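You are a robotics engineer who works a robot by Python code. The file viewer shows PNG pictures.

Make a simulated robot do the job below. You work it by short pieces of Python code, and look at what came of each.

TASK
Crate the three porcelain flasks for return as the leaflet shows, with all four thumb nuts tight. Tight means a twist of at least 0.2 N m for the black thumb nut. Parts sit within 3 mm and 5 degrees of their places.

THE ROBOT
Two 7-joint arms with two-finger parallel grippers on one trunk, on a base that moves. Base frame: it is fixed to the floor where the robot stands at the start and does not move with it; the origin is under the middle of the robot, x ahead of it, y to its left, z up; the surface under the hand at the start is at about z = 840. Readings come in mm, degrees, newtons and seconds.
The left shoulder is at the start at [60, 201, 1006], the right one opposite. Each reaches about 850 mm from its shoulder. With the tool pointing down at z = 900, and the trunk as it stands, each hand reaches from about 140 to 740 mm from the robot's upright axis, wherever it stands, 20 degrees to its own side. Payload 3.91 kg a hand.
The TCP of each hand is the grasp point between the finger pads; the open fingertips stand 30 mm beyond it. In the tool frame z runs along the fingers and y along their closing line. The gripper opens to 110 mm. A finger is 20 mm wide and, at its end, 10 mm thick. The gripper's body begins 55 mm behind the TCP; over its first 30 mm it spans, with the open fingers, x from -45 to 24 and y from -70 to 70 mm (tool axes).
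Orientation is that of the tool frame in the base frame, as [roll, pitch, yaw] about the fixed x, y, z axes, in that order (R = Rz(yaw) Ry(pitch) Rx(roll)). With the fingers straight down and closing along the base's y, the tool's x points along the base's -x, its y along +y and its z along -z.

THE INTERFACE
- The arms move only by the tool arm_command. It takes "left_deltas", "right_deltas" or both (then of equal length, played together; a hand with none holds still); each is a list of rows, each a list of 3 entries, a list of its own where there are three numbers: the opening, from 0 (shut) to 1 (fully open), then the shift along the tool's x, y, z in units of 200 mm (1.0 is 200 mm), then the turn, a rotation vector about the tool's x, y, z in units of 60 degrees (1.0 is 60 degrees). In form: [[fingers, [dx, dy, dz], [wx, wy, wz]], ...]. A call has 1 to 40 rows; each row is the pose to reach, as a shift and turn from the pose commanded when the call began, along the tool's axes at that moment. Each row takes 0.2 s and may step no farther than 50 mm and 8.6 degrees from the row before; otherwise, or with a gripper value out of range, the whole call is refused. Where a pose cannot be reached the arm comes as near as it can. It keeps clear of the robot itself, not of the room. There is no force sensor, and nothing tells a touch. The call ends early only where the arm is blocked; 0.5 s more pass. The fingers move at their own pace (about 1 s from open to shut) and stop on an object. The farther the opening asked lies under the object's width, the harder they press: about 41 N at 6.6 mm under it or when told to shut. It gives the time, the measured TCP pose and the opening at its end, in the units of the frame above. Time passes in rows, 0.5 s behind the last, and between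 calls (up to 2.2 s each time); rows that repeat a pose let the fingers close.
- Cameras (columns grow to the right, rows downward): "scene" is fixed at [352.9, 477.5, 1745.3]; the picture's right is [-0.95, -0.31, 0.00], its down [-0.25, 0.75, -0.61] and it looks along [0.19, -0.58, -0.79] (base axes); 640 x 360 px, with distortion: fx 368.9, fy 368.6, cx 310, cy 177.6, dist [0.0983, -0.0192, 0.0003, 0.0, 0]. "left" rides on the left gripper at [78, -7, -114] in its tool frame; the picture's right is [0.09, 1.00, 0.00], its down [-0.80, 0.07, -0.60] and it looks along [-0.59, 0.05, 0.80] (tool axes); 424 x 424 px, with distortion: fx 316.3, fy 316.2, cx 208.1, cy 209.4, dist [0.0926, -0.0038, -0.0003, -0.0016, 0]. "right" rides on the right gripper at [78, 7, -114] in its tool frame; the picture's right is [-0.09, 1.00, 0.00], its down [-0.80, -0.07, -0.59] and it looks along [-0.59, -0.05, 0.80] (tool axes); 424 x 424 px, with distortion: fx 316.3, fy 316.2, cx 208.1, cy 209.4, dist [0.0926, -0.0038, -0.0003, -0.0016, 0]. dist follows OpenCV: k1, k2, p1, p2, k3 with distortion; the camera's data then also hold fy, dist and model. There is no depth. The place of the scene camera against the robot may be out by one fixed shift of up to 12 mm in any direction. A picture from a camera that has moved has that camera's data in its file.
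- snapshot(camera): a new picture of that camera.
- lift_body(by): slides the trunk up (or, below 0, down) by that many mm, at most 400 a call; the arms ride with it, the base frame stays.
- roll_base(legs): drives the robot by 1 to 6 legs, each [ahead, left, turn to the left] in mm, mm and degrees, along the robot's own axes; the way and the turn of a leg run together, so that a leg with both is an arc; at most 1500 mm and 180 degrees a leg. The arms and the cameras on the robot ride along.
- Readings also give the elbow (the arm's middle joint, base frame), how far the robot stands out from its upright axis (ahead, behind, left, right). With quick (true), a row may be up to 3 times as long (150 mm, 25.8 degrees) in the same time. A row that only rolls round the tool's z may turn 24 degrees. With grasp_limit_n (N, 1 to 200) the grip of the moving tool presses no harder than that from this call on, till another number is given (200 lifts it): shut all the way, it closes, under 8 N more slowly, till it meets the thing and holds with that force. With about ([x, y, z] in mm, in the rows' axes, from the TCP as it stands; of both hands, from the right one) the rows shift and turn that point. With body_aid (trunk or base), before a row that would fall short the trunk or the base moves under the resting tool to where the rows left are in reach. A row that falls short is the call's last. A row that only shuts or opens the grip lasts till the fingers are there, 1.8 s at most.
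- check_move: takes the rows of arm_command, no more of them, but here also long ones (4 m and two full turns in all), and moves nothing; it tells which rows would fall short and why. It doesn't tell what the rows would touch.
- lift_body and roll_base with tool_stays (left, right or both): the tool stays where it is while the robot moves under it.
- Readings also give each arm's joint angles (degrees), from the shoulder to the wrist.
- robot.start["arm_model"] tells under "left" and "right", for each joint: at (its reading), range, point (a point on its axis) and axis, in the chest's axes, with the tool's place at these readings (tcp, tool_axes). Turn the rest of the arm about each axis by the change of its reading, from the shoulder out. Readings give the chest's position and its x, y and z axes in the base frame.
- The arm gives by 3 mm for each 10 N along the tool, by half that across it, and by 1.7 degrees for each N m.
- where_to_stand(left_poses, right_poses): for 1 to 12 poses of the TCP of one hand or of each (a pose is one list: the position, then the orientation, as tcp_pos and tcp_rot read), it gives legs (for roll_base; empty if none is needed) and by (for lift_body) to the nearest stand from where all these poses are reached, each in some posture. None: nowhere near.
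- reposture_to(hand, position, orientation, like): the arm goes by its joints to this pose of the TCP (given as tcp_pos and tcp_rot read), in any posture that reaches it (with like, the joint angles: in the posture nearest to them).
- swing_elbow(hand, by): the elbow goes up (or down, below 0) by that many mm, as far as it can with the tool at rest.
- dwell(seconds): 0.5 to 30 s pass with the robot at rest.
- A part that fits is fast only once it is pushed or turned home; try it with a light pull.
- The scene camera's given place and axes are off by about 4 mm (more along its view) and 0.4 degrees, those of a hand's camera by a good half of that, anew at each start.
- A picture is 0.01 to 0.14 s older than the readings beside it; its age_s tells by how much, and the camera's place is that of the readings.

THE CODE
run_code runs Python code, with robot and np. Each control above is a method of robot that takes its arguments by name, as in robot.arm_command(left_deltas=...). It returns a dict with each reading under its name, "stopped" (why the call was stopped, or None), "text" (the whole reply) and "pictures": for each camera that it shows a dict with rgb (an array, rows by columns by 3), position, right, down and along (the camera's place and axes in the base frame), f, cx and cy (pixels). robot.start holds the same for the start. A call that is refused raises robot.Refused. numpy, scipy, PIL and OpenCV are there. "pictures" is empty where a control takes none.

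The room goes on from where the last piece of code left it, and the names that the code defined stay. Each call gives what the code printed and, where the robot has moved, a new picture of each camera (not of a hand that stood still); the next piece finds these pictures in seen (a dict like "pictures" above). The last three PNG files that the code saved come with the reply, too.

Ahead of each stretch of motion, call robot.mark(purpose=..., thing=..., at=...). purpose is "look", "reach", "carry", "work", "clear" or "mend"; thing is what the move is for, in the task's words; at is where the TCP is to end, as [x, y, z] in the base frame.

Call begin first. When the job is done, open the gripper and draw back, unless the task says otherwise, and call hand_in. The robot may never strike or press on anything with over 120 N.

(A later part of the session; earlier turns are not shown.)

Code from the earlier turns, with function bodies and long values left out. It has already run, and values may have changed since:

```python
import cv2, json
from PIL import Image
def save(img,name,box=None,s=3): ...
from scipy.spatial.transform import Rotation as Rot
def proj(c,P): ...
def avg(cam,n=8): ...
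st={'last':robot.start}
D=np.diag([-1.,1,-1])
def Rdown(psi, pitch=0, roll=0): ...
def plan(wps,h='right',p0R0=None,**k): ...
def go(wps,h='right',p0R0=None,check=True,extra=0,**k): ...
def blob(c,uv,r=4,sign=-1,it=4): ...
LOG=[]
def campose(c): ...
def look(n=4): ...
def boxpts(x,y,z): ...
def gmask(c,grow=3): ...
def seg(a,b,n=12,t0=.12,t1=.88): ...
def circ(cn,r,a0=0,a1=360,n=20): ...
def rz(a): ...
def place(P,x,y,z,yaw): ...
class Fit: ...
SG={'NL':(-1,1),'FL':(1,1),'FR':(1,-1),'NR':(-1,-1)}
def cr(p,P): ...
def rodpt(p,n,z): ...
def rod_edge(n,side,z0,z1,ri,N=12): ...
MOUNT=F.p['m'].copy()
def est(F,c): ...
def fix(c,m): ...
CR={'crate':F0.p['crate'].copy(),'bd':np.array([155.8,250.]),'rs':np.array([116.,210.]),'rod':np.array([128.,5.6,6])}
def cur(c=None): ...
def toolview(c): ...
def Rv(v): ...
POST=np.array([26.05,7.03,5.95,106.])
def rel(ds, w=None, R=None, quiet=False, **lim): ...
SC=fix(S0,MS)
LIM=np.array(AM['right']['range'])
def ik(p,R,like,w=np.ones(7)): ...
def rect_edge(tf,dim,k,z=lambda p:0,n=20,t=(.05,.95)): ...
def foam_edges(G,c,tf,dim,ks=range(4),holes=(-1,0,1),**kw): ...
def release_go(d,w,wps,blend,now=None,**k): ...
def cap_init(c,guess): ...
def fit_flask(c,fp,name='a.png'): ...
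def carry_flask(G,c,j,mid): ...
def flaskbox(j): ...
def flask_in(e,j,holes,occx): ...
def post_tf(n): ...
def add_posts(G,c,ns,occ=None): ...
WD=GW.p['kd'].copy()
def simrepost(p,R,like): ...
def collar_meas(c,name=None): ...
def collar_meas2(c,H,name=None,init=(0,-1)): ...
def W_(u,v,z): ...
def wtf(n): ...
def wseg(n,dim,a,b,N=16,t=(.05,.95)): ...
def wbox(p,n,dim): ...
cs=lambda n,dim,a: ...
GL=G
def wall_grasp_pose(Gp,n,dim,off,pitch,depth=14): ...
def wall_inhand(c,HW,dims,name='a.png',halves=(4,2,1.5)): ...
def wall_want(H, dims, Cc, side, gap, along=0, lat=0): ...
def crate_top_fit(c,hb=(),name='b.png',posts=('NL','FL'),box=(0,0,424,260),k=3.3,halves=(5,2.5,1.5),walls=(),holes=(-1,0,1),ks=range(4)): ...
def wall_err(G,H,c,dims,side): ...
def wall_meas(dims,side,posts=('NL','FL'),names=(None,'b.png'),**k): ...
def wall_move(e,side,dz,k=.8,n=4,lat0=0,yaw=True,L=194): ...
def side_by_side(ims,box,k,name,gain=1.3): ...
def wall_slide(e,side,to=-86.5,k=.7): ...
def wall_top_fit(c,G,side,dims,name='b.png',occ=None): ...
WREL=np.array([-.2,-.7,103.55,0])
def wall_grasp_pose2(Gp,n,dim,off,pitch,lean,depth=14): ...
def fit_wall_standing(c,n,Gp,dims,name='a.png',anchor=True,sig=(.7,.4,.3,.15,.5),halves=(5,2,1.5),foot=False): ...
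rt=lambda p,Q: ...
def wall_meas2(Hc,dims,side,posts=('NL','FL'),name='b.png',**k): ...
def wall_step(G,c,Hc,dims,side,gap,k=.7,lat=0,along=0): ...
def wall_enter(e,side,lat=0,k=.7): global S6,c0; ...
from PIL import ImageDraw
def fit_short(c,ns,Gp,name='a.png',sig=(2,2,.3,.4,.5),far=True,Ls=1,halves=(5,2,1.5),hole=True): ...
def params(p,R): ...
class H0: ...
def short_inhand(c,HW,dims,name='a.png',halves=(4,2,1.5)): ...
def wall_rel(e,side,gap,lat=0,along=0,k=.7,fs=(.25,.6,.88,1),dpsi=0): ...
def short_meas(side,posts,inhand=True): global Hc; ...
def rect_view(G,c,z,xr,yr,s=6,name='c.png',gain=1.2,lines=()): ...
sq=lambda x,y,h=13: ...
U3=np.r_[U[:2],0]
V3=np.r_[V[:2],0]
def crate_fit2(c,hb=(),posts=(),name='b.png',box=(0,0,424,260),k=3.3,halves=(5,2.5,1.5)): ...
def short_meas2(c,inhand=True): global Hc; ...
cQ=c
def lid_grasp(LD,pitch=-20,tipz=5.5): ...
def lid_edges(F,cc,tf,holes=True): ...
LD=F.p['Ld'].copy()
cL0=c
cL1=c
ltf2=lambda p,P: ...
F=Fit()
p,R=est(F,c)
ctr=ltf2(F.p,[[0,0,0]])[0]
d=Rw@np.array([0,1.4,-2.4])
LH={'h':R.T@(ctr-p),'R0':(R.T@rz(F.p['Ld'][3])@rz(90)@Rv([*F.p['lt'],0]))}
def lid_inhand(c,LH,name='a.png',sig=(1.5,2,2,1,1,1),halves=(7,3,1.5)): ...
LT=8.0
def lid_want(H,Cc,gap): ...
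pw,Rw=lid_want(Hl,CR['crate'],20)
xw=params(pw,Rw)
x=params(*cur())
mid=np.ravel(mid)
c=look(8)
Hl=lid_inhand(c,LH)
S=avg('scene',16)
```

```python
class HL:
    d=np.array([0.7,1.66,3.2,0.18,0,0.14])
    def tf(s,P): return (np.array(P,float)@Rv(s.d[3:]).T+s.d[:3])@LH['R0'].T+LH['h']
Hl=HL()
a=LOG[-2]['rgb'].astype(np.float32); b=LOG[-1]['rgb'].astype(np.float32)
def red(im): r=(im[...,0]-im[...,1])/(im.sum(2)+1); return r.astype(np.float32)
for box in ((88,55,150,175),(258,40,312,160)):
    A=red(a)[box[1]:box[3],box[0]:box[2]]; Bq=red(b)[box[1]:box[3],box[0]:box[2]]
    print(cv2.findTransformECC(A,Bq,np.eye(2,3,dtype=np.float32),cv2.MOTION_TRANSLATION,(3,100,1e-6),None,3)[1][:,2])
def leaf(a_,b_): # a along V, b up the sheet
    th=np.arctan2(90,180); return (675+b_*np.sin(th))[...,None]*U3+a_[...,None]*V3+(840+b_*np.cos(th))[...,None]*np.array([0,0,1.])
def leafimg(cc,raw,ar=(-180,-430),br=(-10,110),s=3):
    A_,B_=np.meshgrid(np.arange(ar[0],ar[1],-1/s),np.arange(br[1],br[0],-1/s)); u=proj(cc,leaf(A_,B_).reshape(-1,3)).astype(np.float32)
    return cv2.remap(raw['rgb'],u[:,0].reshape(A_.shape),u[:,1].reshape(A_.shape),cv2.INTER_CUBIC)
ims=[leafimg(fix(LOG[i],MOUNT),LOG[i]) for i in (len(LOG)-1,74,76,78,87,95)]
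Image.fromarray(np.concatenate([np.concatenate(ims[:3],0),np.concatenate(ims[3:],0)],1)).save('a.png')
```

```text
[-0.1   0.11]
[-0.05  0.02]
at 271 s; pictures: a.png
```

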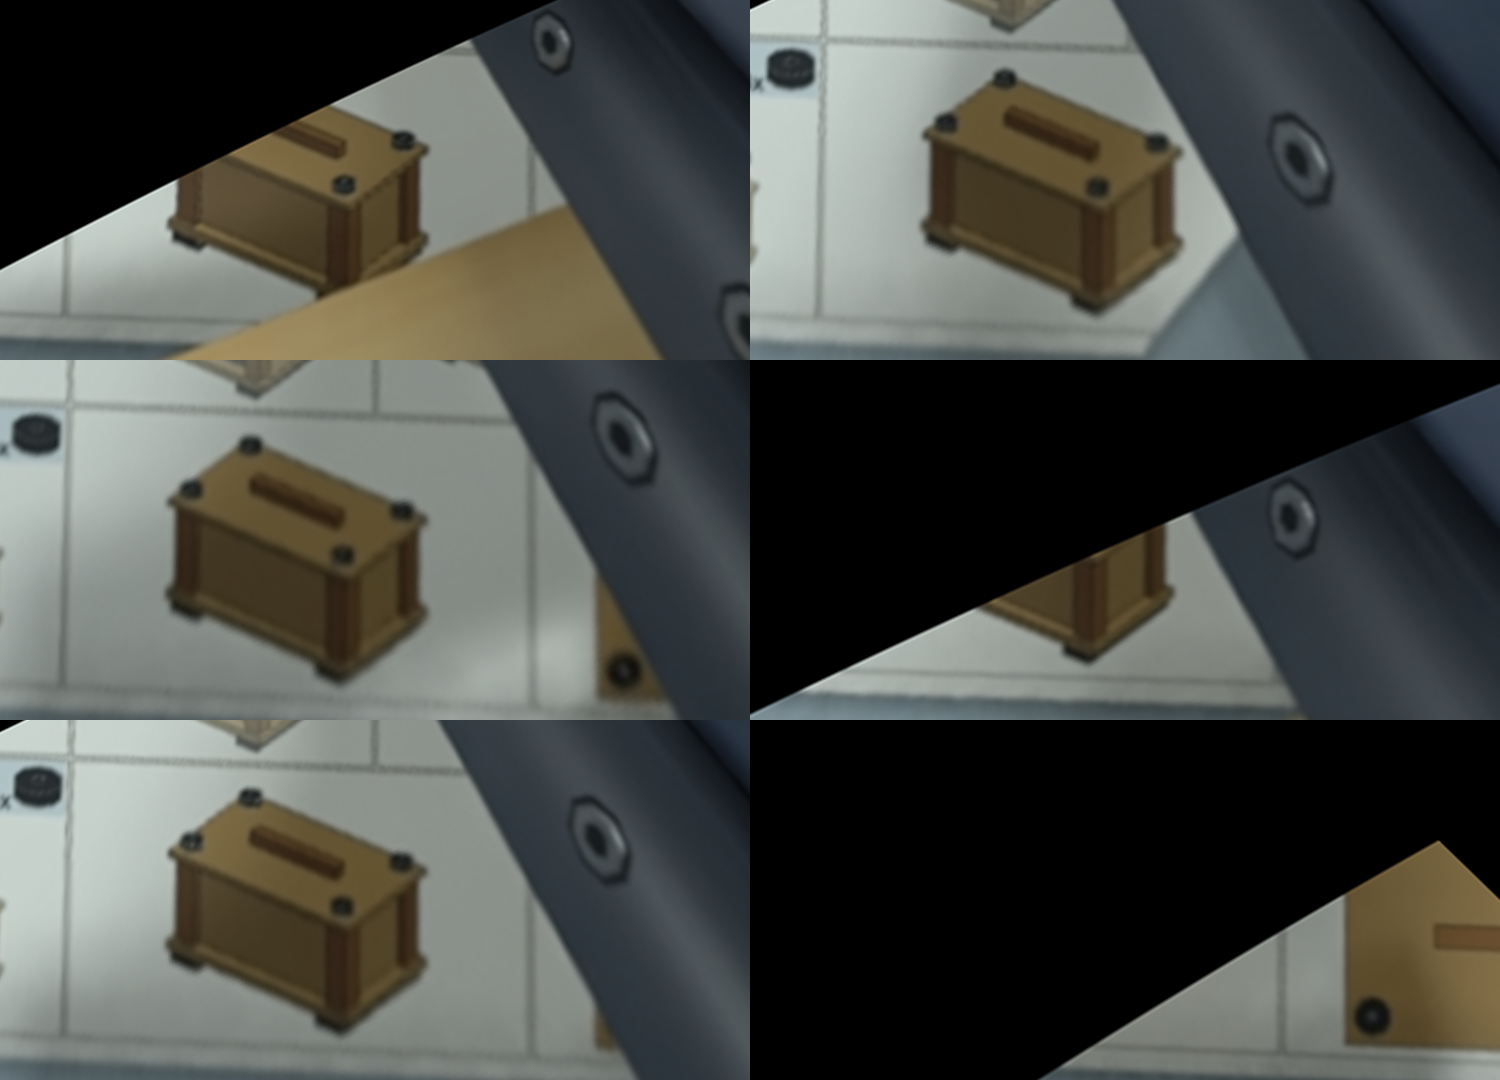

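```python
PATCH=[(66,315,20),(190,238,20),(343,186,18),(403,141,20),(335,148,16),(420,230,16),(375,200,22)]
def leaf_match(cc,ref=78):
    A=leafimg(fix(LOG[ref],MOUNT),LOG[ref]).astype(np.float32).mean(2); cm=fix(cc,MOUNT); Bq=leafimg(cm,cc).astype(np.float32).mean(2)
    m=gmask(cc,3); out={}
    hp=lambda im:cv2.GaussianBlur(im,(0,0),1.5)/(cv2.GaussianBlur(im,(0,0),25)+20)
    for j,(x,y,r) in enumerate(PATCH):
        P=lambda x,y:leaf(np.array(-180-x/3.),np.array(110-y/3.)).reshape(-1,3)
        cs=np.array([proj(cm,P(x+a,y+b))[0] for a in(-r,r) for b in(-r,r)])
        if cs.min()<2 or cs.max()>421 or m[cs[:,1].astype(int),cs[:,0].astype(int)].any(): continue
        T=cv2.GaussianBlur(A,(0,0),1.2)[y-r:y+r+1,x-r:x+r+1]; Bb=cv2.GaussianBlur(Bq,(0,0),1.2)
        Rm=cv2.matchTemplate(Bb[max(0,y-r-12):y+r+13,x-r-12:x+r+13],T,cv2.TM_CCOEFF_NORMED); k=np.unravel_index(Rm.argmax(),Rm.shape)
        if Rm.max()<.88 or min(k)==0 or k[0]==Rm.shape[0]-1 or k[1]==Rm.shape[1]-1: continue
        q=lambda a,b,c_:.5*(a-c_)/(a-2*b+c_)
        dx=k[1]-12+q(*Rm[k[0],k[1]-1:k[1]+2]); dy=k[0]-12+q(*Rm[k[0]-1:k[0]+2,k[1]])
        out[j]=proj(cm,P(x+dx,y+dy))[0]
    return out
REFS=[74,75,76,78,87]; LM={i:leaf_match(LOG[i]) for i in REFS}; print({i:list(LM[i]) for i in LM})
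B=Fit()
for n,v in CR.items(): B.par(n,v,0)
B.par('crate',CR['crate'],[.6,.6,.3,.15]); B.par('post',POST,0); B.par('kd',WD,0); B.par('wr',WREL,[.4,.4,.3,.15]); B.wtf=lambda p,P:cr(p,place(P,*p['wr'][:3],p['wr'][3]-90))
B.par('pl',[0,0,0],[5,.05,.05]); Nn=np.cross(V3,np.sin(np.arctan2(90,180))*U3+np.cos(np.arctan2(90,180))*np.array([0,0,1]))
for j,(x,y,r) in enumerate(PATCH): B.par('f%d'%j,[-180-x/3.,110-y/3.],3)
fp=lambda p,j:leaf(np.array(p['f%d'%j][0]),np.array(p['f%d'%j][1])).reshape(3)+Nn*(p['pl'][0]+p['pl'][1]*(p['f%d'%j][0]+280)+p['pl'][2]*(p['f%d'%j][1]-40))
for i in REFS:
    cc=LOG[i]; B.view(cc,.8,.05); hb=[]
    if cc['w']<8: pc,Rc_=campose(cc); hb=[(boxpts((-110,100),(-4,4),(8,-104))@Rdown(0,-20)+[-6.4,0,12])@Rc_.T+pc]
    oc=(lambda hb:lambda p:hb)(hb)
    foam_edges(B,cc,B.wtf,'kd',occ=oc); add_posts(B,cc,('NL','FL'),occ=oc)
    for j,uv in LM[i].items(): B.point(cc,(lambda j:lambda p:fp(p,j))(j),uv,.2)
B.solve((4,2,1.5)); B.report()
print([np.round(proj(B.cam(i),fn(B.p))[0]-uv,2).tolist() for i,fn,uv,sg in B.Pt])
```

```text
{74: [0, 1, 2, 3, 4, 5, 6], 75: [0, 1, 2, 3, 4, 5, 6], 76: [0, 1, 2, 3, 4, 5, 6], 78: [0, 1, 2, 4], 87: [5]}
crate [ 400.92 -456.45  864.35   -0.55] +- [0.34 0.31 0.24 0.06]
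wr [ -0.31  -0.53 103.54   0.12] +- [0.18 0.07 0.16 0.07]
pl [-4.48  0.04  0.06] +- [0.8  0.02 0.04]
f0 [-201.46    8.85] +- [0.42 1.81]
f1 [-242.4    34.16] +- [0.33 1.11]
f2 [-292.6    51.97] +- [0.36 0.75]
f3 [-312.35   66.47] +- [0.43 0.95]
f4 [-290.12   63.76] +- [0.39 1.  ]
f5 [-317.11   39.1 ] +- [0.37 0.65]
f6 [-302.7    47.74] +- [0.37 0.66]
e0 [ 0.93  1.   -0.56 -0.04  0.04 -0.02] +- [0.37 0.36 0.3  0.04 0.04 0.03]
qNL [-0.08  0.49 -1.4 ] +- [0.12 0.08 0.17]
qFL [0.21 0.86 0.16] +- [0.11 0.1  0.22]
e1 [-1.19 -0.15 -1.01 -0.01 -0.04 -0.03] +- [0.36 0.35 0.28 0.04 0.04 0.03]
e2 [-0.88  0.66 -0.66 -0.01  0.01 -0.04] +- [0.36 0.35 0.28 0.04 0.04 0.03]
e3 [ 0.53 -0.22 -0.31  0.06 -0.06  0.05] +- [0.35 0.35 0.28 0.04 0.04 0.03]
e4 [-0.07  0.2   1.24 -0.02 -0.04  0.03] +- [0.36 0.35 0.3  0.04 0.04 0.04]
[[0.04, 0.09], [-0.02, 0.02], [-0.01, -0.03], [0.04, 0.0], [-0.07, 0.09], [0.09, 0.03], [0.02, 0.06], [-0.08, 0.12], [-0.0, 0.06], [-0.0, 0.05], [0.03, -0.04], [-0.03, 0.09], [0.07, -0.03], [-0.07, -0.09], [0.07, 0.04], [0.03, 0.04], [-0.04, 0.04], [-0.08, 0.04], [0.03, -0.04], [0.1, -0.09], [0.02, 0.04], [-0.02, -0.26], [-0.02, -0.13], [0.03, -0.06], [0.06, -0.13], [-0.2, 0.1]]
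at 271 s; pictures: none, as the robot has not moved
```

```python
BP={k:v.copy() for k,v in B.p.items()}
def lid_meas(c):
    G=Fit(); G.view(c,.7,.05); G.par('crate',BP['crate'],0); m=leaf_match(c)
    for j,uv in m.items(): G.point(c,(lambda j:lambda p:fp(BP,j))(j),uv,.25)
    p2,R2=c['tcp']
    G.solve((1,)); p1,R1=est(G,c); print('patches',list(m),'e',G.p['e0'].round(2),'+-',G.sd['e0'].round(2),'res',[np.round(proj(G.cam(0),fn(G.p))[0]-uv,2).tolist() for i,fn,uv,sg in G.Pt])
    out=[]
    for nm,(p,R) in (('leaflet',(p1,R1)),('cam',campose(c)),('read',(p2,R2))):
        E=np.array([rz(BP['crate'][3]).T@(p+R@Hl.tf([sx*105,sy*58,-LT])-BP['crate'][:3])-[-sy*58,sx*105,128] for sx,sy in ((1,1),(1,-1),(-1,-1),(-1,1))]); out.append(E)
        yaw=np.degrees(((E[2,0]+E[3,0])-(E[0,0]+E[1,0]))/2/210)
        print(nm,'mean',E.mean(0).round(2),'yaw %.2f'%yaw,'z NL FL FR NR',E[:,2].round(1))
    return out
EE=lid_meas(c)
# scene camera check
print(type(SC), [k for k in SC] if isinstance(SC,dict) else SC)
def scam(S):
    s=dict(GL.cam(3)); s['rgb']=S['rgb']; return s
s_=scam(S)
p,R=cur()
hp_=[p+R@Hl.tf([sx*105,sy*58,0]) for sx,sy in ((1,1),(1,-1),(-1,-1),(-1,1))]
for P in hp_:
    u=proj(s_,P)[0]; print(u.round(2),np.round(blob(S,u,2)-u,2))
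im=Image.fromarray(S['rgb']).crop((345,55,435,170)).resize((900,1150),Image.BICUBIC); d=ImageDraw.Draw(im)
T=lambda P:[tuple(a) for a in (proj(s_,np.array(P))+.5-[345,55])*10]
for P in hp_+[rodpt(BP,n,z) for n in ('NL','FL') for z in (106,128)]:
    (x,y),=T([P]); d.ellipse((x-2,y-2,x+2,y+2),fill=(0,255,0))
d.line(T([p+R@Hl.tf([a*125,b*78,0]) for a,b in ((1,1),(1,-1),(-1,-1),(-1,1),(1,1))]),fill=(255,0,0))
d.line(T(cr(BP,[[-78,-125,0],[-78,125,0],[78,125,0],[78,80,0]])),fill=(255,0,0))
for sx in (-1,1): d.line(T(cr(BP,[[sx*58-13,118,0],[sx*58-13,118,106],[sx*58+13,118,106],[sx*58+13,118,0]])),fill=(255,255,0))
im.save('a.png')
```

```text
patches [1, 2, 3, 4, 5] e [ 0.31 -0.15 -0.02  0.    0.01 -0.  ] +- [0.39 0.29 0.53 0.05 0.05 0.05] res [[0.03, 0.09], [-0.06, -0.01], [-0.02, -0.0], [0.03, -0.09], [0.06, -0.01]]
leaflet mean [ 1.47 -0.3  18.16] yaw 0.14 z NL FL FR NR [17.5 18.  18.8 18.3]
cam mean [ 1.12 -0.44 18.2 ] yaw 0.14 z NL FL FR NR [17.6 18.  18.8 18.4]
read mean [ 1.95 -0.6  19.55] yaw 0.11 z NL FL FR NR [19.1 19.7 20.  19.4]
<class 'dict'> ['f', 'fy', 'cx', 'cy', 'dist', 'rgb', 'position', 'right', 'down', 'along', 'M', 'Mk']
[404.07 120.19] [-0.67 -1.12]
[364.51 111.32] [-0.72 -0.81]
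[380.35  69.22] [-1.2  -0.68]
[416.45  76.29] [-0.98 -1.05]
at 271 s; pictures: a.png
```

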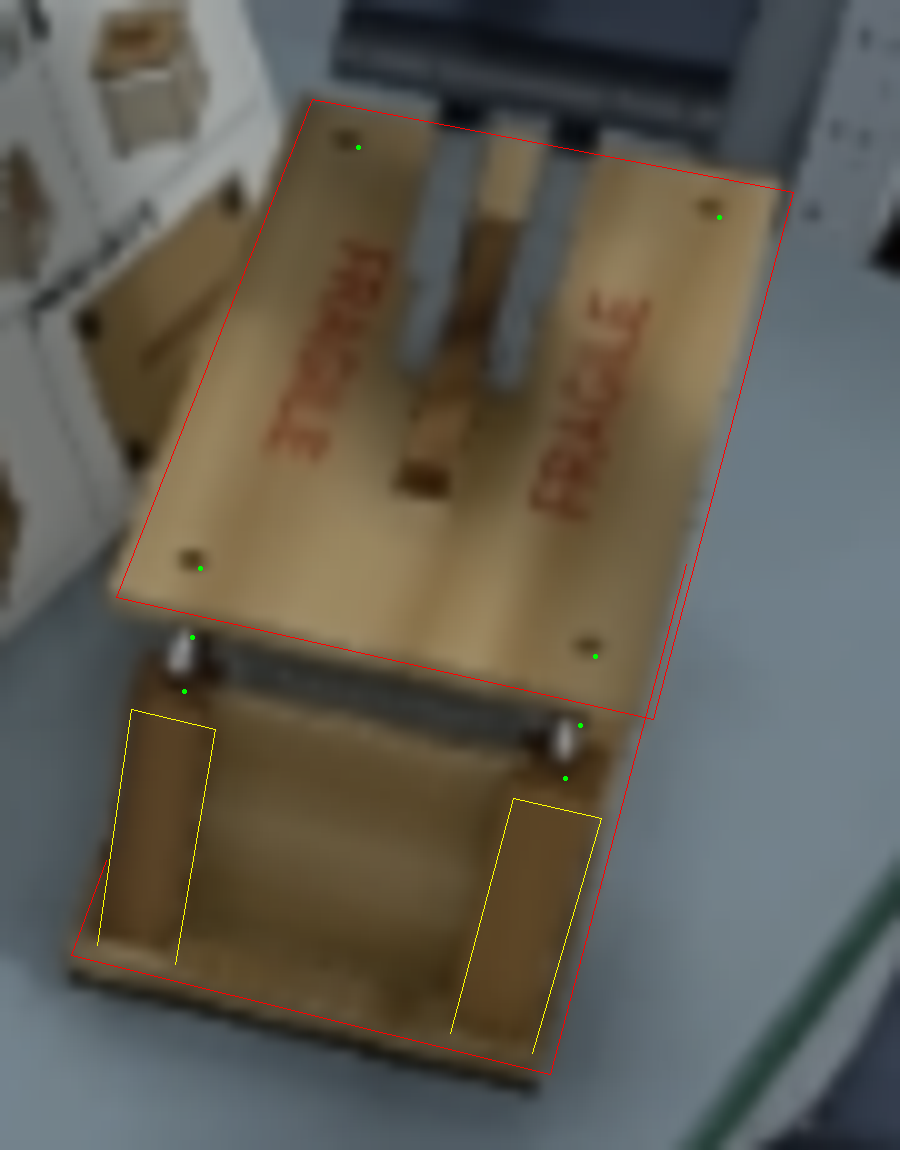

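```python
def lid_rel(E,gap,k=.8,fs=(.25,.6,.88,1),ky=.8):
    m=E.mean(0); yaw=np.degrees(((E[2,0]+E[3,0])-(E[0,0]+E[1,0]))/2/210); d=-rz(BP['crate'][3])@np.array([m[0],m[1],0])*k; z=m[2]-gap
    rel([[d[0]*min(1,2.5*f),d[1]*min(1,2.5*f),-z*f,-yaw*ky*min(1,2.5*f)] for f in fs])
E=EE[0]*.75+EE[2]*.25
lid_rel(E,3.2,k=.8)
c=look(8); EE=lid_meas(c)
```

```text
right t 272.7 p [ 401.1 -462.9 1034.9] psi -90.50 z-axis [ 0.15 17.61] w 15.4 q [-20.8, -57.7, -84.2, 67.8, -49.0, 97.8, 50.5] stopped None chest [55.5, 77.1, 1117.0]
cam-derived [ 400.31 -463.85 1035.82  -90.56  -17.82    0.04] read [ 401.1 -462.9 1034.9  -90.5  -17.9    0. ]
patches [2, 3, 5, 6] e [ 0.12 -1.31  0.13  0.03  0.   -0.02] +- [0.42 0.28 0.6  0.05 0.05 0.05] res [[-0.12, -0.03], [-0.05, -0.16], [0.3, -0.11], [-0.09, 0.15]]
leaflet mean [-0.16  0.45  2.39] yaw 0.09 z NL FL FR NR [2.  2.4 2.8 2.4]
cam mean [-0.38 -0.83  2.96] yaw 0.07 z NL FL FR NR [2.5 2.9 3.5 3. ]
read mean [0.37 0.18 2.05] yaw 0.14 z NL FL FR NR [1.7 2.1 2.4 2. ]
at 273 s; pictures: scene, right
```

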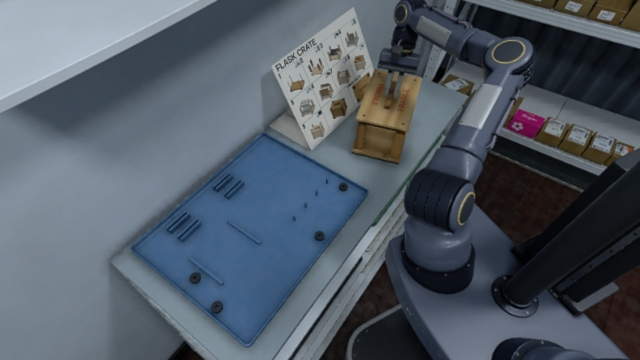

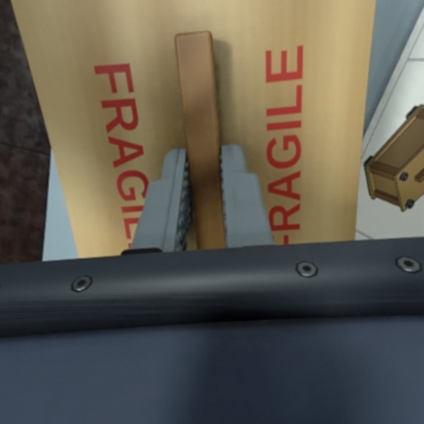

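```python
rel([[0,-.2,-9*f] for f in (.08,.22,.38,.55,.75,1)])
c=look(8); EE=lid_meas(c)
def lid_slip(c):
    a=cL2['rgb'].astype(np.float32); b=c['rgb'].astype(np.float32)
    for box in ((88,55,150,175),(258,40,312,160)):
        A=red(a)[box[1]:box[3],box[0]:box[2]]; Bq=red(b)[box[1]:box[3],box[0]:box[2]]
        print('slip',cv2.findTransformECC(A,Bq,np.eye(2,3,dtype=np.float32),cv2.MOTION_TRANSLATION,(3,100,1e-6),None,3)[1][:,2])
cL2=LOG[-3]; lid_slip(c); S=avg('scene',10); save(S['rgb'],'b.png',(330,40,450,180),7)
```

```text
right t 274.4 p [ 399.7 -462.5 1027.4] psi -90.50 z-axis [ 0.25 17.61] w 15.4 q [-20.8, -58.3, -84.7, 68.3, -49.4, 96.9, 50.5] stopped None chest [55.5, 77.1, 1117.0]
cam-derived [ 400.48 -461.52 1028.25  -90.58  -17.92    0.04] read [ 399.7 -462.5 1027.4  -90.5  -17.9    0.1]
patches [2, 5, 6] e [-0.68  0.95  0.68 -0.03 -0.02  0.01] +- [0.42 0.29 0.61 0.05 0.05 0.05] res [[-0.22, -0.01], [0.29, -0.07], [-0.11, 0.17]]
leaflet mean [-1.09  0.45 -4.91] yaw 0.03 z NL FL FR NR [-5.2 -4.8 -4.6 -5. ]
cam mean [-0.22  1.57 -4.6 ] yaw 0.05 z NL FL FR NR [-4.9 -4.5 -4.3 -4.7]
read mean [-0.96  0.57 -5.45] yaw 0.11 z NL FL FR NR [-5.9 -5.3 -5.  -5.6]
slip [-0.02  0.03]
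slip [-0.02 -0.03]
at 274 s; pictures: scene, right, b.png
```

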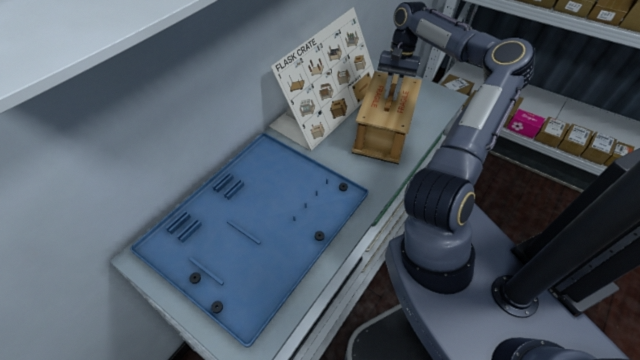

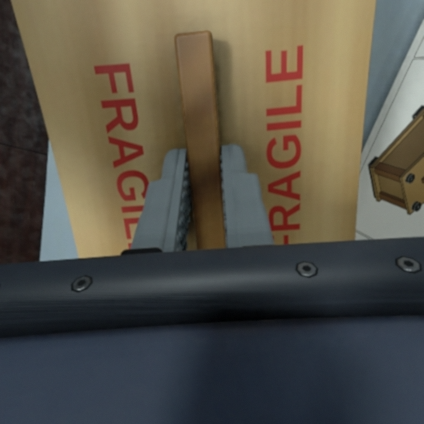

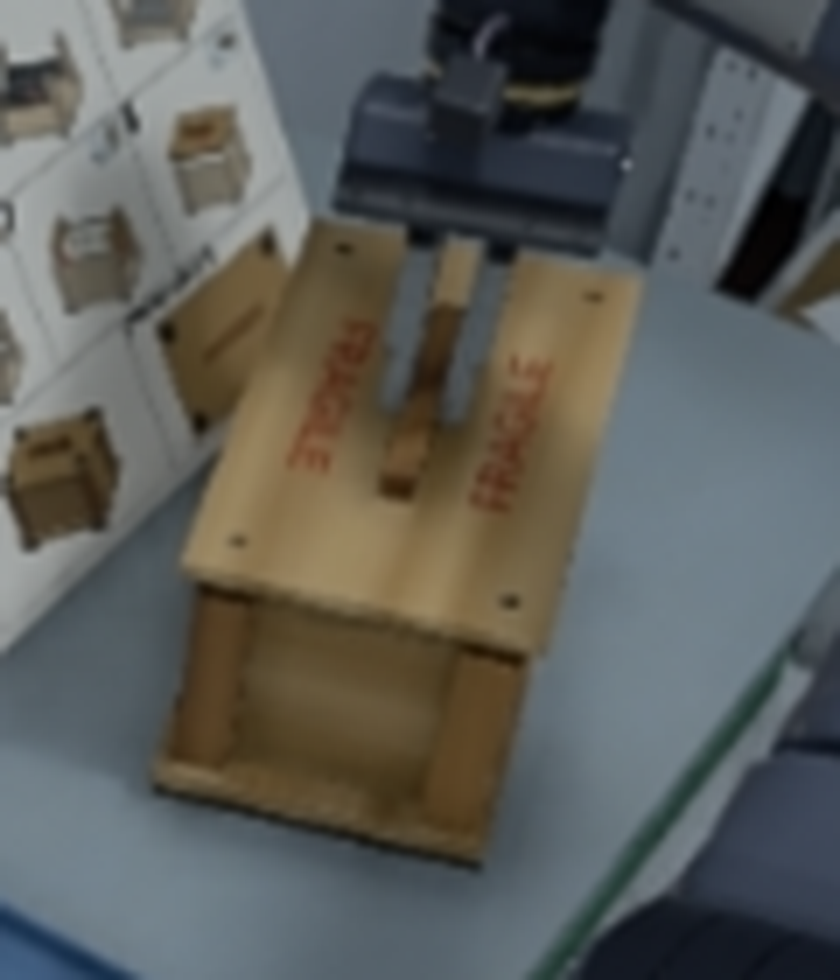

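```python
rel([[.7*min(1,3*f),-.35*min(1,3*f),-16.5*f] for f in (.15,.4,.65,.85,1)])
c=look(8); EE=lid_meas(c); lid_slip(c); S=avg('scene',10); save(S['rgb'],'b.png',(330,40,450,180),7)
```

```text
right t 276.0 p [ 402.8 -462.9 1012.4] psi -90.50 z-axis [ 0.25 17.61] w 15.4 q [-21.5, -59.5, -85.8, 68.9, -50.2, 95.3, 50.6] stopped None chest [55.5, 77.1, 1117.0]
cam-derived [ 401.26 -462.67 1012.36  -90.52  -17.9     0.06] read [ 402.8 -462.9 1012.4  -90.5  -17.9    0.1]
patches [5, 6] e [-0.42  0.62  0.43 -0.01 -0.02  0.01] +- [0.43 0.28 0.61 0.05 0.05 0.05] res [[0.15, -0.17], [-0.18, 0.23]]
leaflet mean [  0.04  -0.31 -20.68] yaw 0.09 z NL FL FR NR [-21.1 -20.6 -20.3 -20.8]
cam mean [  0.57   0.41 -20.49] yaw 0.10 z NL FL FR NR [-20.9 -20.4 -20.1 -20.6]
read mean [  2.14   0.2  -20.45] yaw 0.11 z NL FL FR NR [-20.9 -20.3 -20.  -20.6]
slip [-0.    0.03]
slip [-0.02 -0.01]
at 276 s; pictures: scene, right, b.png
```

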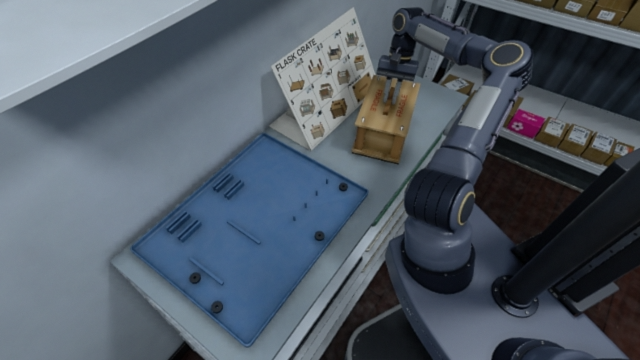

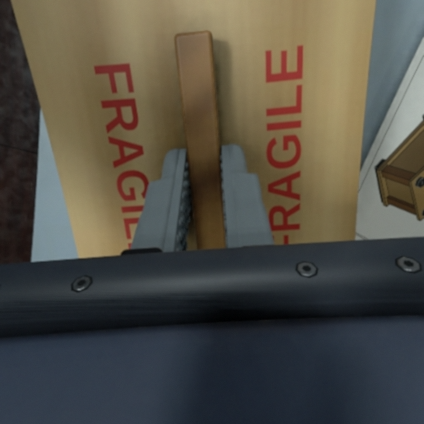

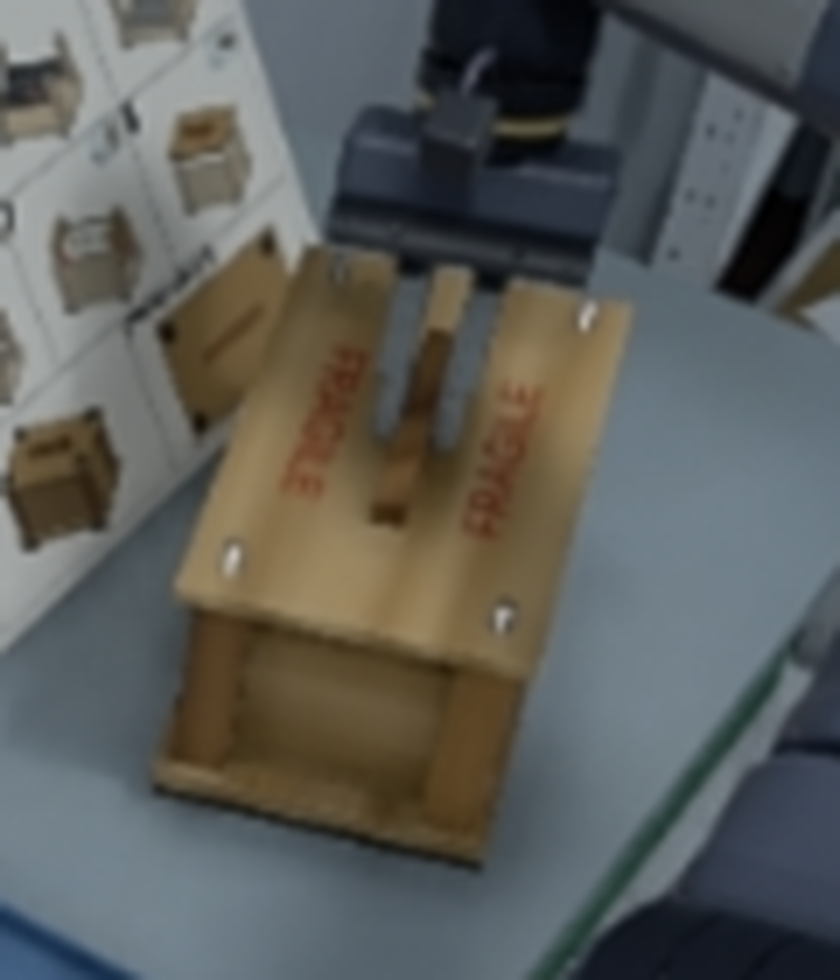

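```python
qn=np.array(st['last']['right_joint angles'])
NUT={1:np.array([467.6,-187.1,855.8]),2:np.array([485.7,-3.9,855.8]),3:np.array([664,256,855.8]),4:np.array([751.1,207.9,855.8])}
def sweep(q,x0,x1,n=8):
    for t in np.linspace(0,1,n):
        x=x0+(x1-x0)*t; q,er=ik(x[:3],Rdown(*x[3:]),q,np.array([1,1,1,1,1,1,.05]))
    return q,er
x0=params(*cur())
for n in ('NL','FL','FR','NR'):
    x1=np.r_[rodpt(CR,n,128+32),-90,0,0]; q,er=sweep(qn,x0,x1); print(n,q.round(),'%.1f'%er,'psi at J7=-162:',round(-90+q[6]+162))
for k in NUT:
    x1=np.r_[NUT[k]+[0,0,19],0,0,0]; q,er=sweep(qn,x0,x1,14); print(k,q.round(),'%.1f'%er,'psi at J7=-162:',round(q[6]+162))
print(LIM)
# the nuts as seen before
cc=fix(cQ,MOUNT); u=proj(cc,NUT[1])[0]; print(u); save(cQ['rgb'],'a.png',(30,20,130,150),8)
```

```text
NL [  7. -58. -67. 112. -60.  78.  70.] 0.0 psi at J7=-162: 142
FL [-16. -52. -74. 101. -61.  79.  81.] 0.0 psi at J7=-162: 153
FR [-37. -57. -93.  48. -62.  89.  45.] 0.0 psi at J7=-162: 117
NR [-18. -58. -89.  61. -60.  86.  39.] 0.0 psi at J7=-162: 111
1 [-37. -62. -92. 128. -89.  66.  35.] 0.0 psi at J7=-162: 197
2 [ -78.  -61. -101.  135.  -94.   73.   79.] 0.0 psi at J7=-162: 241
3 [-129.  -84.  -98.   79. -100.   92.   73.] 9.8 psi at J7=-162: 235
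4 [-129.  -84.  -94.   62. -103.   93.   56.] 5.1 psi at J7=-162: 218
[[-129.  129.]
 [ -84.  118.]
 [-147.  147.]
 [   2.  152.]
 [-164.  164.]
 [-115.  115.]
 [-172.  172.]]
[72.91 63.37]
at 276 s; pictures: a.png
```

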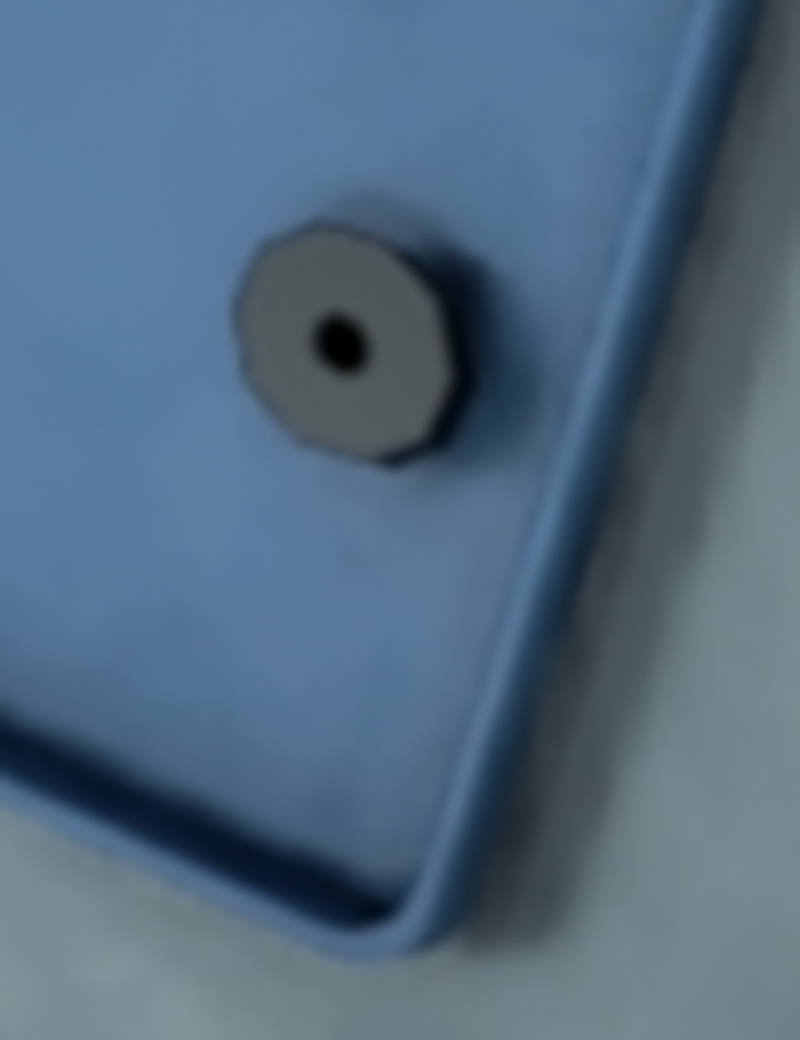

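```python
robot.mark(purpose='clear',thing='lid',at=[412,-395,1085])
x=params(*cur())
release_go([0,0,-1.4],34,[[0,0,1045],[412,-395,1085,-62,-2,0,42]],[15],v=32,now=cur())
c=look(12); cR=c; save(c['rgb'],'a.png',(0,0,424,260),3)
```

```text
right t 279.3 p [ 412.1 -394.6 1085.2] psi -62.10 z-axis [-0.94  1.99] w 41.4 q [-7.1, -51.9, -67.1, 91.7, -55.5, 89.8, 39.4] stopped None chest [55.4, 77.5, 1116.5]
cam-derived [ 409.94 -396.31 1085.8   -62.18   -2.11    0.07] read [ 412.1 -394.6 1085.2  -62.1   -2.2    0.1]
at 279 s; pictures: scene, right, a.png
```

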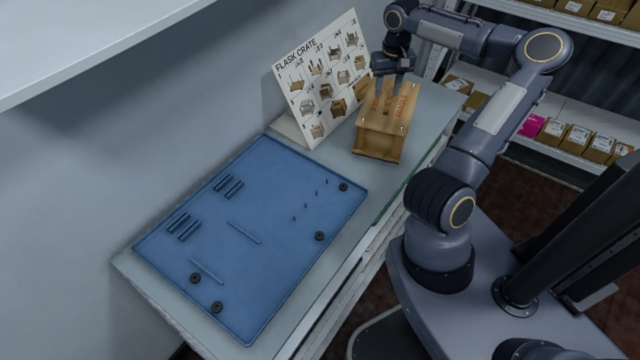

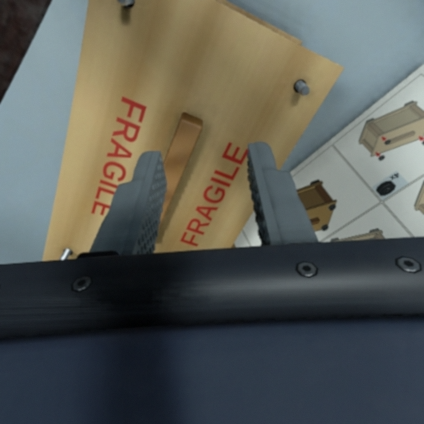

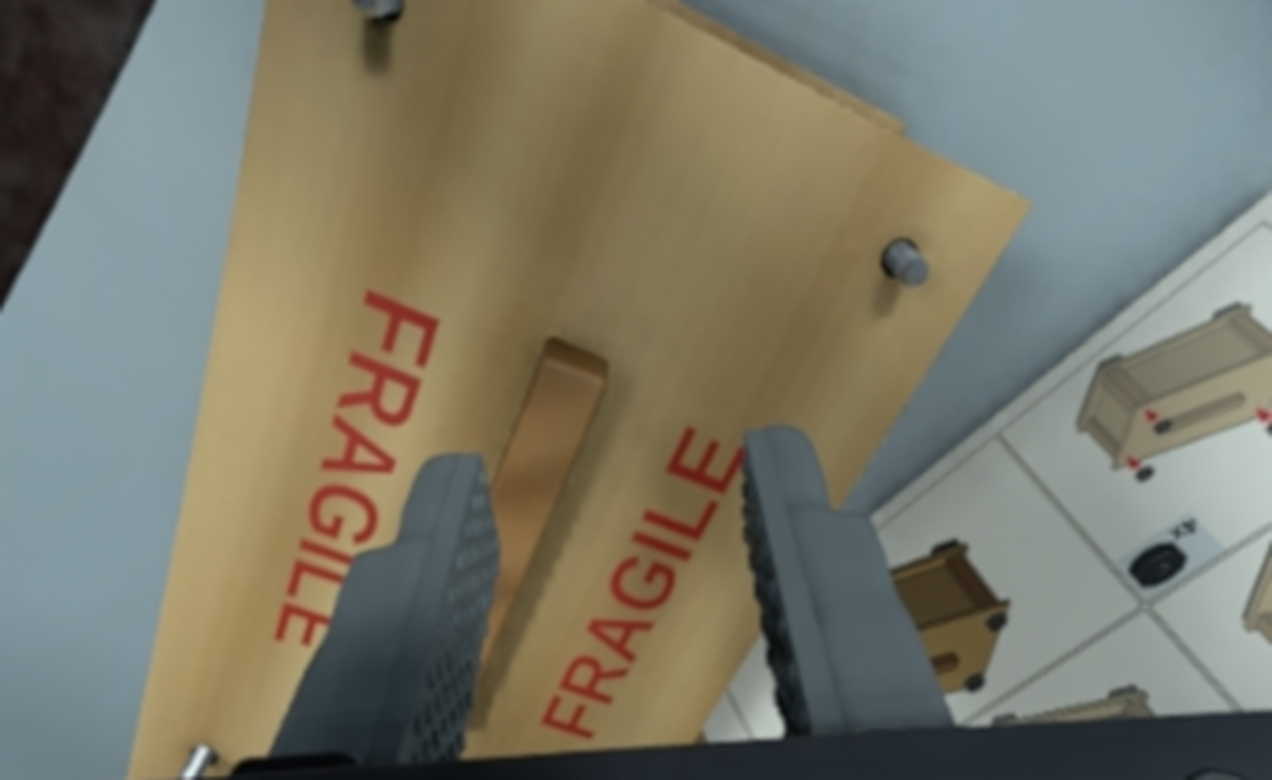

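```python
lidc=lambda p,P:cr(p,place(P,p['lr'][0],p['lr'][1],p['lr'][2],90+p['lr'][3]))
def tip_edge(n,r=3,dz=-.7,N=16): return lambda p,cc:circ(rodpt(p,n,p['rod'][0]+dz),r,n=N)
def tip_arc(n,N=9):
    def fn(p,cc):
        a=rodpt(p,n,p['rod'][0]-.7); d=a-cc['position']; t=np.degrees(np.arctan2(d[1],d[0])); return circ(a,p['rod'][2]/2,t-70,t+70,N)
    return fn
def hole_arc(n,N=9):
    def fn(p,cc):
        sx,sy=SG[n]; a=lidc(p,[[sy*105,-sx*58,0]])[0]; d=a-cc['position']; t=np.degrees(np.arctan2(d[1],d[0]))+180; return circ(a,3.85,t-70,t+70,N)
    return fn
print(SG)
def lidtop_fit(c,rods,hb=(),name='a.png',lr=None,lsig=(.7,.7,1,.3),csig=(1,1,.3,.3),halves=(5,2.5,1.5),box=(0,0,424,260),k=3.3,rsig=0,handle=True):
    G=Fit(); G.view(c,.8,.05)
    for n,v in CR.items(): G.par(n,v,0)
    G.par('rod',CR['rod'],[rsig,0,0]); G.par('crate',CR['crate'],csig); G.par('lr',LR if lr is None else lr,lsig); G.par('ld',[250,156,210,116],0); G.par('hn',[120.05,16,14.3],0)
    pc,Rc_=campose(c); hbw=[np.array(b)@Rc_.T+pc for b in hb]; oc=lambda p:hbw+[np.r_[circ(rodpt(p,n,114),14.5),circ(rodpt(p,n,128),14.5)] for n in DONE]
    for k_ in range(4): G.edge(c,rect_edge(lidc,'ld',k_,n=50,t=(.02,.98)),tag='e%d'%k_,occ=oc)
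    for n in rods:
        G.edge(c,tip_arc(n),tag='t'+n,occ=oc,sig=.4); G.edge(c,hole_arc(n),tag='h'+n,occ=oc,sig=.4)
        for s_ in (-1,1): G.edge(c,rod_edge(n,s_,119,126,2,5),tag='r'+n,sig=.4,occ=oc)
    G.solve(halves); G.report(['crate','lr','rod'],edges=True)
    if name: G.draw(c,name,box,k)
    return G
LR=np.array([0,0,114,0.]); DONE=[]
G=lidtop_fit(c,('FL','NL'),rsig=.3)
# nut model
def npoly(tf,z,k,n=4): 
    def fn(p,cc):
        a=np.radians(np.array([36*k-18,36*k+18])); r=p['nd'][0]/2/np.cos(np.radians(18)); v=np.c_[r*np.cos(a),r*np.sin(a),[z(p)]*2]; return tf(p,seg(v[0],v[1],n,.25,.75))
    return fn
def add_nut(G,c,tf,occ=None,hole=True,grow=3,bottom=False,tag=''):
    for k in range(10): G.edge(c,npoly(tf,lambda p:0,k),tag=tag+'%d'%k,occ=occ,grow=grow,thr=1.5)
    if hole: G.edge(c,lambda p,cc:tf(p,circ([0,0,0],p['nd'][2]/2,n=12)),tag=tag+'h',occ=occ,grow=grow,thr=1.5)
ntf=lambda n:lambda p,P:place(P,*p[n])
best=None
for a0 in (0,9,18,27):
    F=Fit(); F.par('nd',[26.6,13.4,6],[1,0,.7]); F.par('n1',[*NUT[1],a0],[1,1,1,15])
    for cc in (cQ,LOG[98],LOG[99],LOG[101]): F.view(cc,.8,.05); add_nut(F,cc,ntf('n1'))
    F.solve((3,2,1.5)); r=np.sqrt(np.mean(np.concatenate([e['r'] for e in F.E if len(e['k'])])**2)); print(a0,F.p['n1'],F.p['nd'],r)
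    if best is None or r<best[0]: best=(r,F)
F=best[1]; F.draw(cQ,'b.png',(45,35,105,95),14)
```

```text
{'NL': (-1, 1), 'FL': (1, 1), 'FR': (1, -1), 'NR': (-1, -1)}
crate [ 400.12 -456.93  864.8    -0.73] +- [0.64 0.64 0.29 0.09]
lr [  0.28  -0.4  114.42   0.23] +- [0.14 0.1  0.46 0.09]
rod [127.91   5.6    6.  ] +- [0.28 0.   0.  ]
0e0[19]-0.10 0e1[28]0.03 0e2[43]-0.03 0tFL[9]0.09 0hFL[9]-0.26 0rFL[3]-0.25 0rFL[5]-0.21 0tNL[2]0.18 0hNL[2]-0.20 0rNL[5]-0.01
0 [ 468.79 -186.47  856.22   -7.17] [26.91 13.4   6.08] 0.2345611115081972
9 [ 468.8  -186.5   856.25    3.83] [27.33 13.4   6.11] 0.33594454623456266
18 [ 468.8  -186.48  856.22   28.54] [26.92 13.4   6.11] 0.2659386770212663
27 [ 468.8  -186.47  856.22   28.65] [26.91 13.4   6.11] 0.2318219100509496
at 279 s; pictures: a.png, b.png
```

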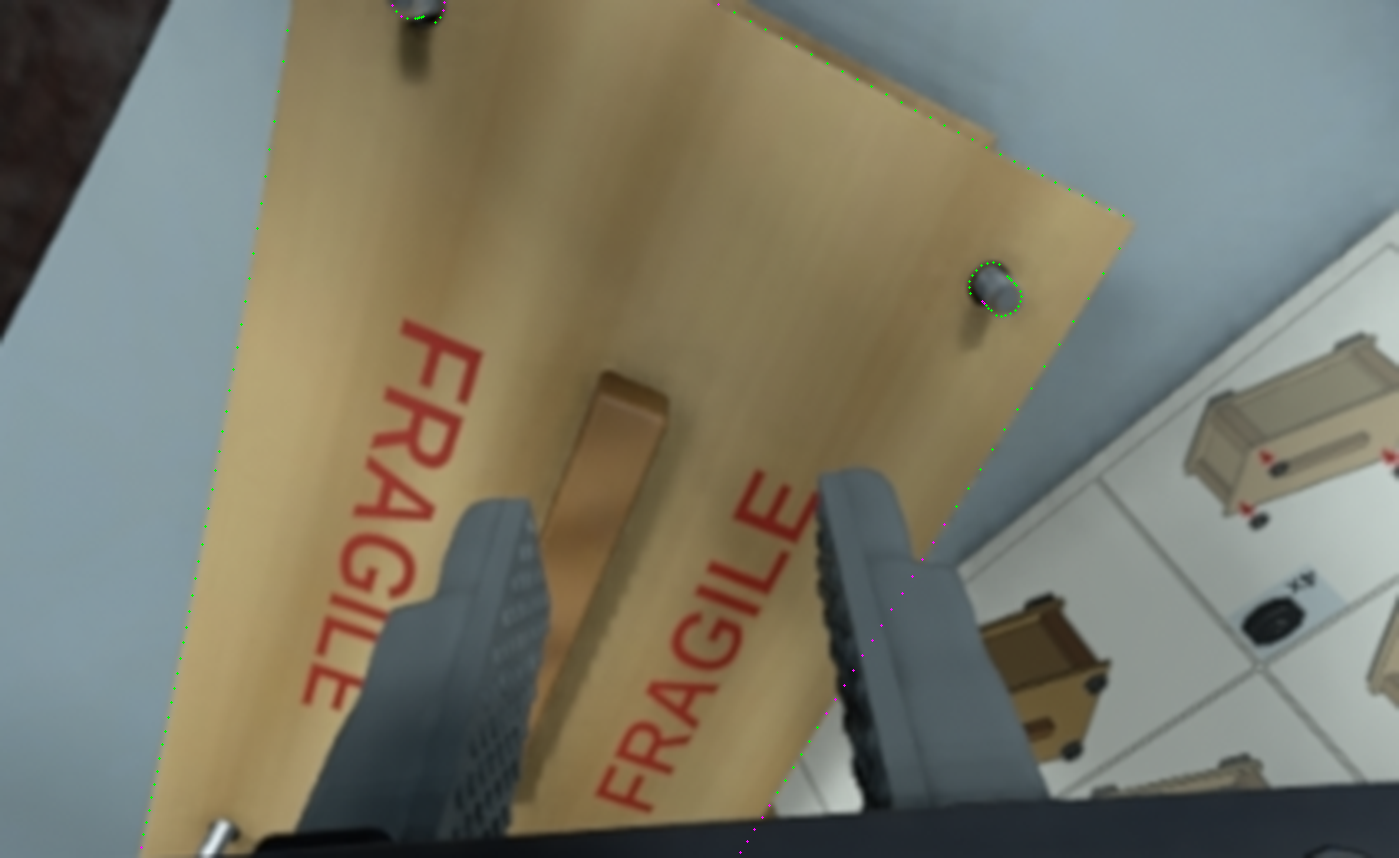

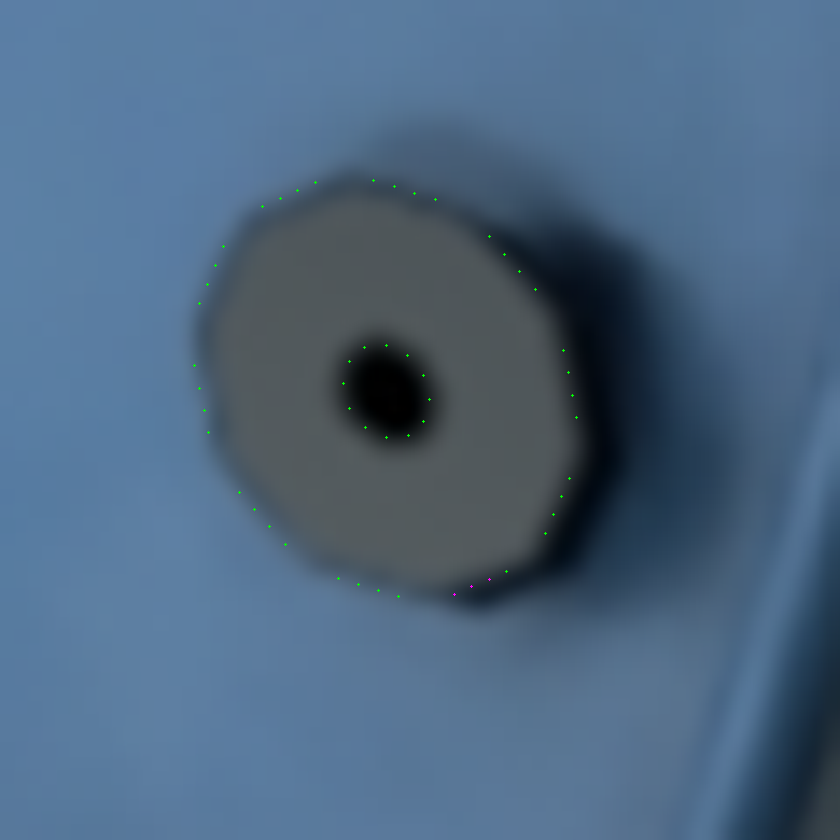

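```python
LR=G.p['lr'].copy(); LR[2]=114.1; CR['crate']=np.array([400.9,-456.7,864.8,-.62])
def params(p,R):
    a=Rot.from_matrix(R@D).as_euler('ZYX',degrees=True); ref=st['cmd'][3]
    return np.r_[p,(a[0]-ref+180)%360-180+ref,-a[1],a[2]]
ND=np.array([26.8,13.5,6.1]); N1=np.array([468.6,-186.7,856.0,-7.3])
psi=N1[3]-90+36*5; print(psi)
robot.mark(purpose='reach',thing='first thumb nut',at=[469,-187,875])
wps=[[455,-215,1075,35,0,0,38],[N1[0],N1[1],990,psi,0,0,38],[N1[0],N1[1],920,psi,0,0,38]]
X,rows=plan(wps,'right',cur(),blend=[50,30],w=8.2); print(len(rows)); print(robot.check_move(right_deltas=rows)['text'])
go(wps,p0R0=cur(),blend=[50,30],w=8.2,extra=1)
c=look(8); save(c['rgb'],'a.png',(0,0,424,260),3)
def nut_fit(c,N,name='b.png',sig=(1.5,1.5,.5,4),halves=(6,3,1.5),dsig=(.3,0,.2)):
    F=Fit(); F.view(c,.8,.05); F.par('nd',ND,dsig); F.par('n',N,sig); add_nut(F,c,ntf('n')); F.solve(halves); F.report(['n','nd'],edges=True)
    u=proj(F.cam(0),F.p['n'][:3])[0].round().astype(int)
    if name: F.draw(c,name,(u[0]-55,u[1]-50,u[0]+55,u[1]+50),9,1.5)
    return F
F=nut_fit(c,N1)
```

```text
82.7
21
every row is in reach
right t 284.0 p [ 470.6 -187.8  917.2] psi 82.70 z-axis [-0.11 -0.09] w 38.6 q [-35.0, -66.8, -77.8, 128.5, -84.2, 79.9, -50.1] stopped None chest [56.7, 77.1, 1113.6]
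cam-derived [ 471.5  -186.91  918.29   82.82   -0.01   -0.01] read [ 470.6 -187.8  917.2   82.7   -0.1    0.1]
n [ 469.1  -186.66  856.03   -7.16] +- [0.72 0.77 0.48 1.16]
nd [26.69 13.5   6.38] +- [0.14 0.   0.16]
00[4]-0.58 01[4]-0.11 02[4]0.12 03[4]0.12 04[4]0.01 05[4]-0.32 06[4]0.18 07[4]-0.12 08[4]0.04 09[4]0.45 0h[12]-0.56
at 284 s; pictures: scene, right, a.png, b.png
```

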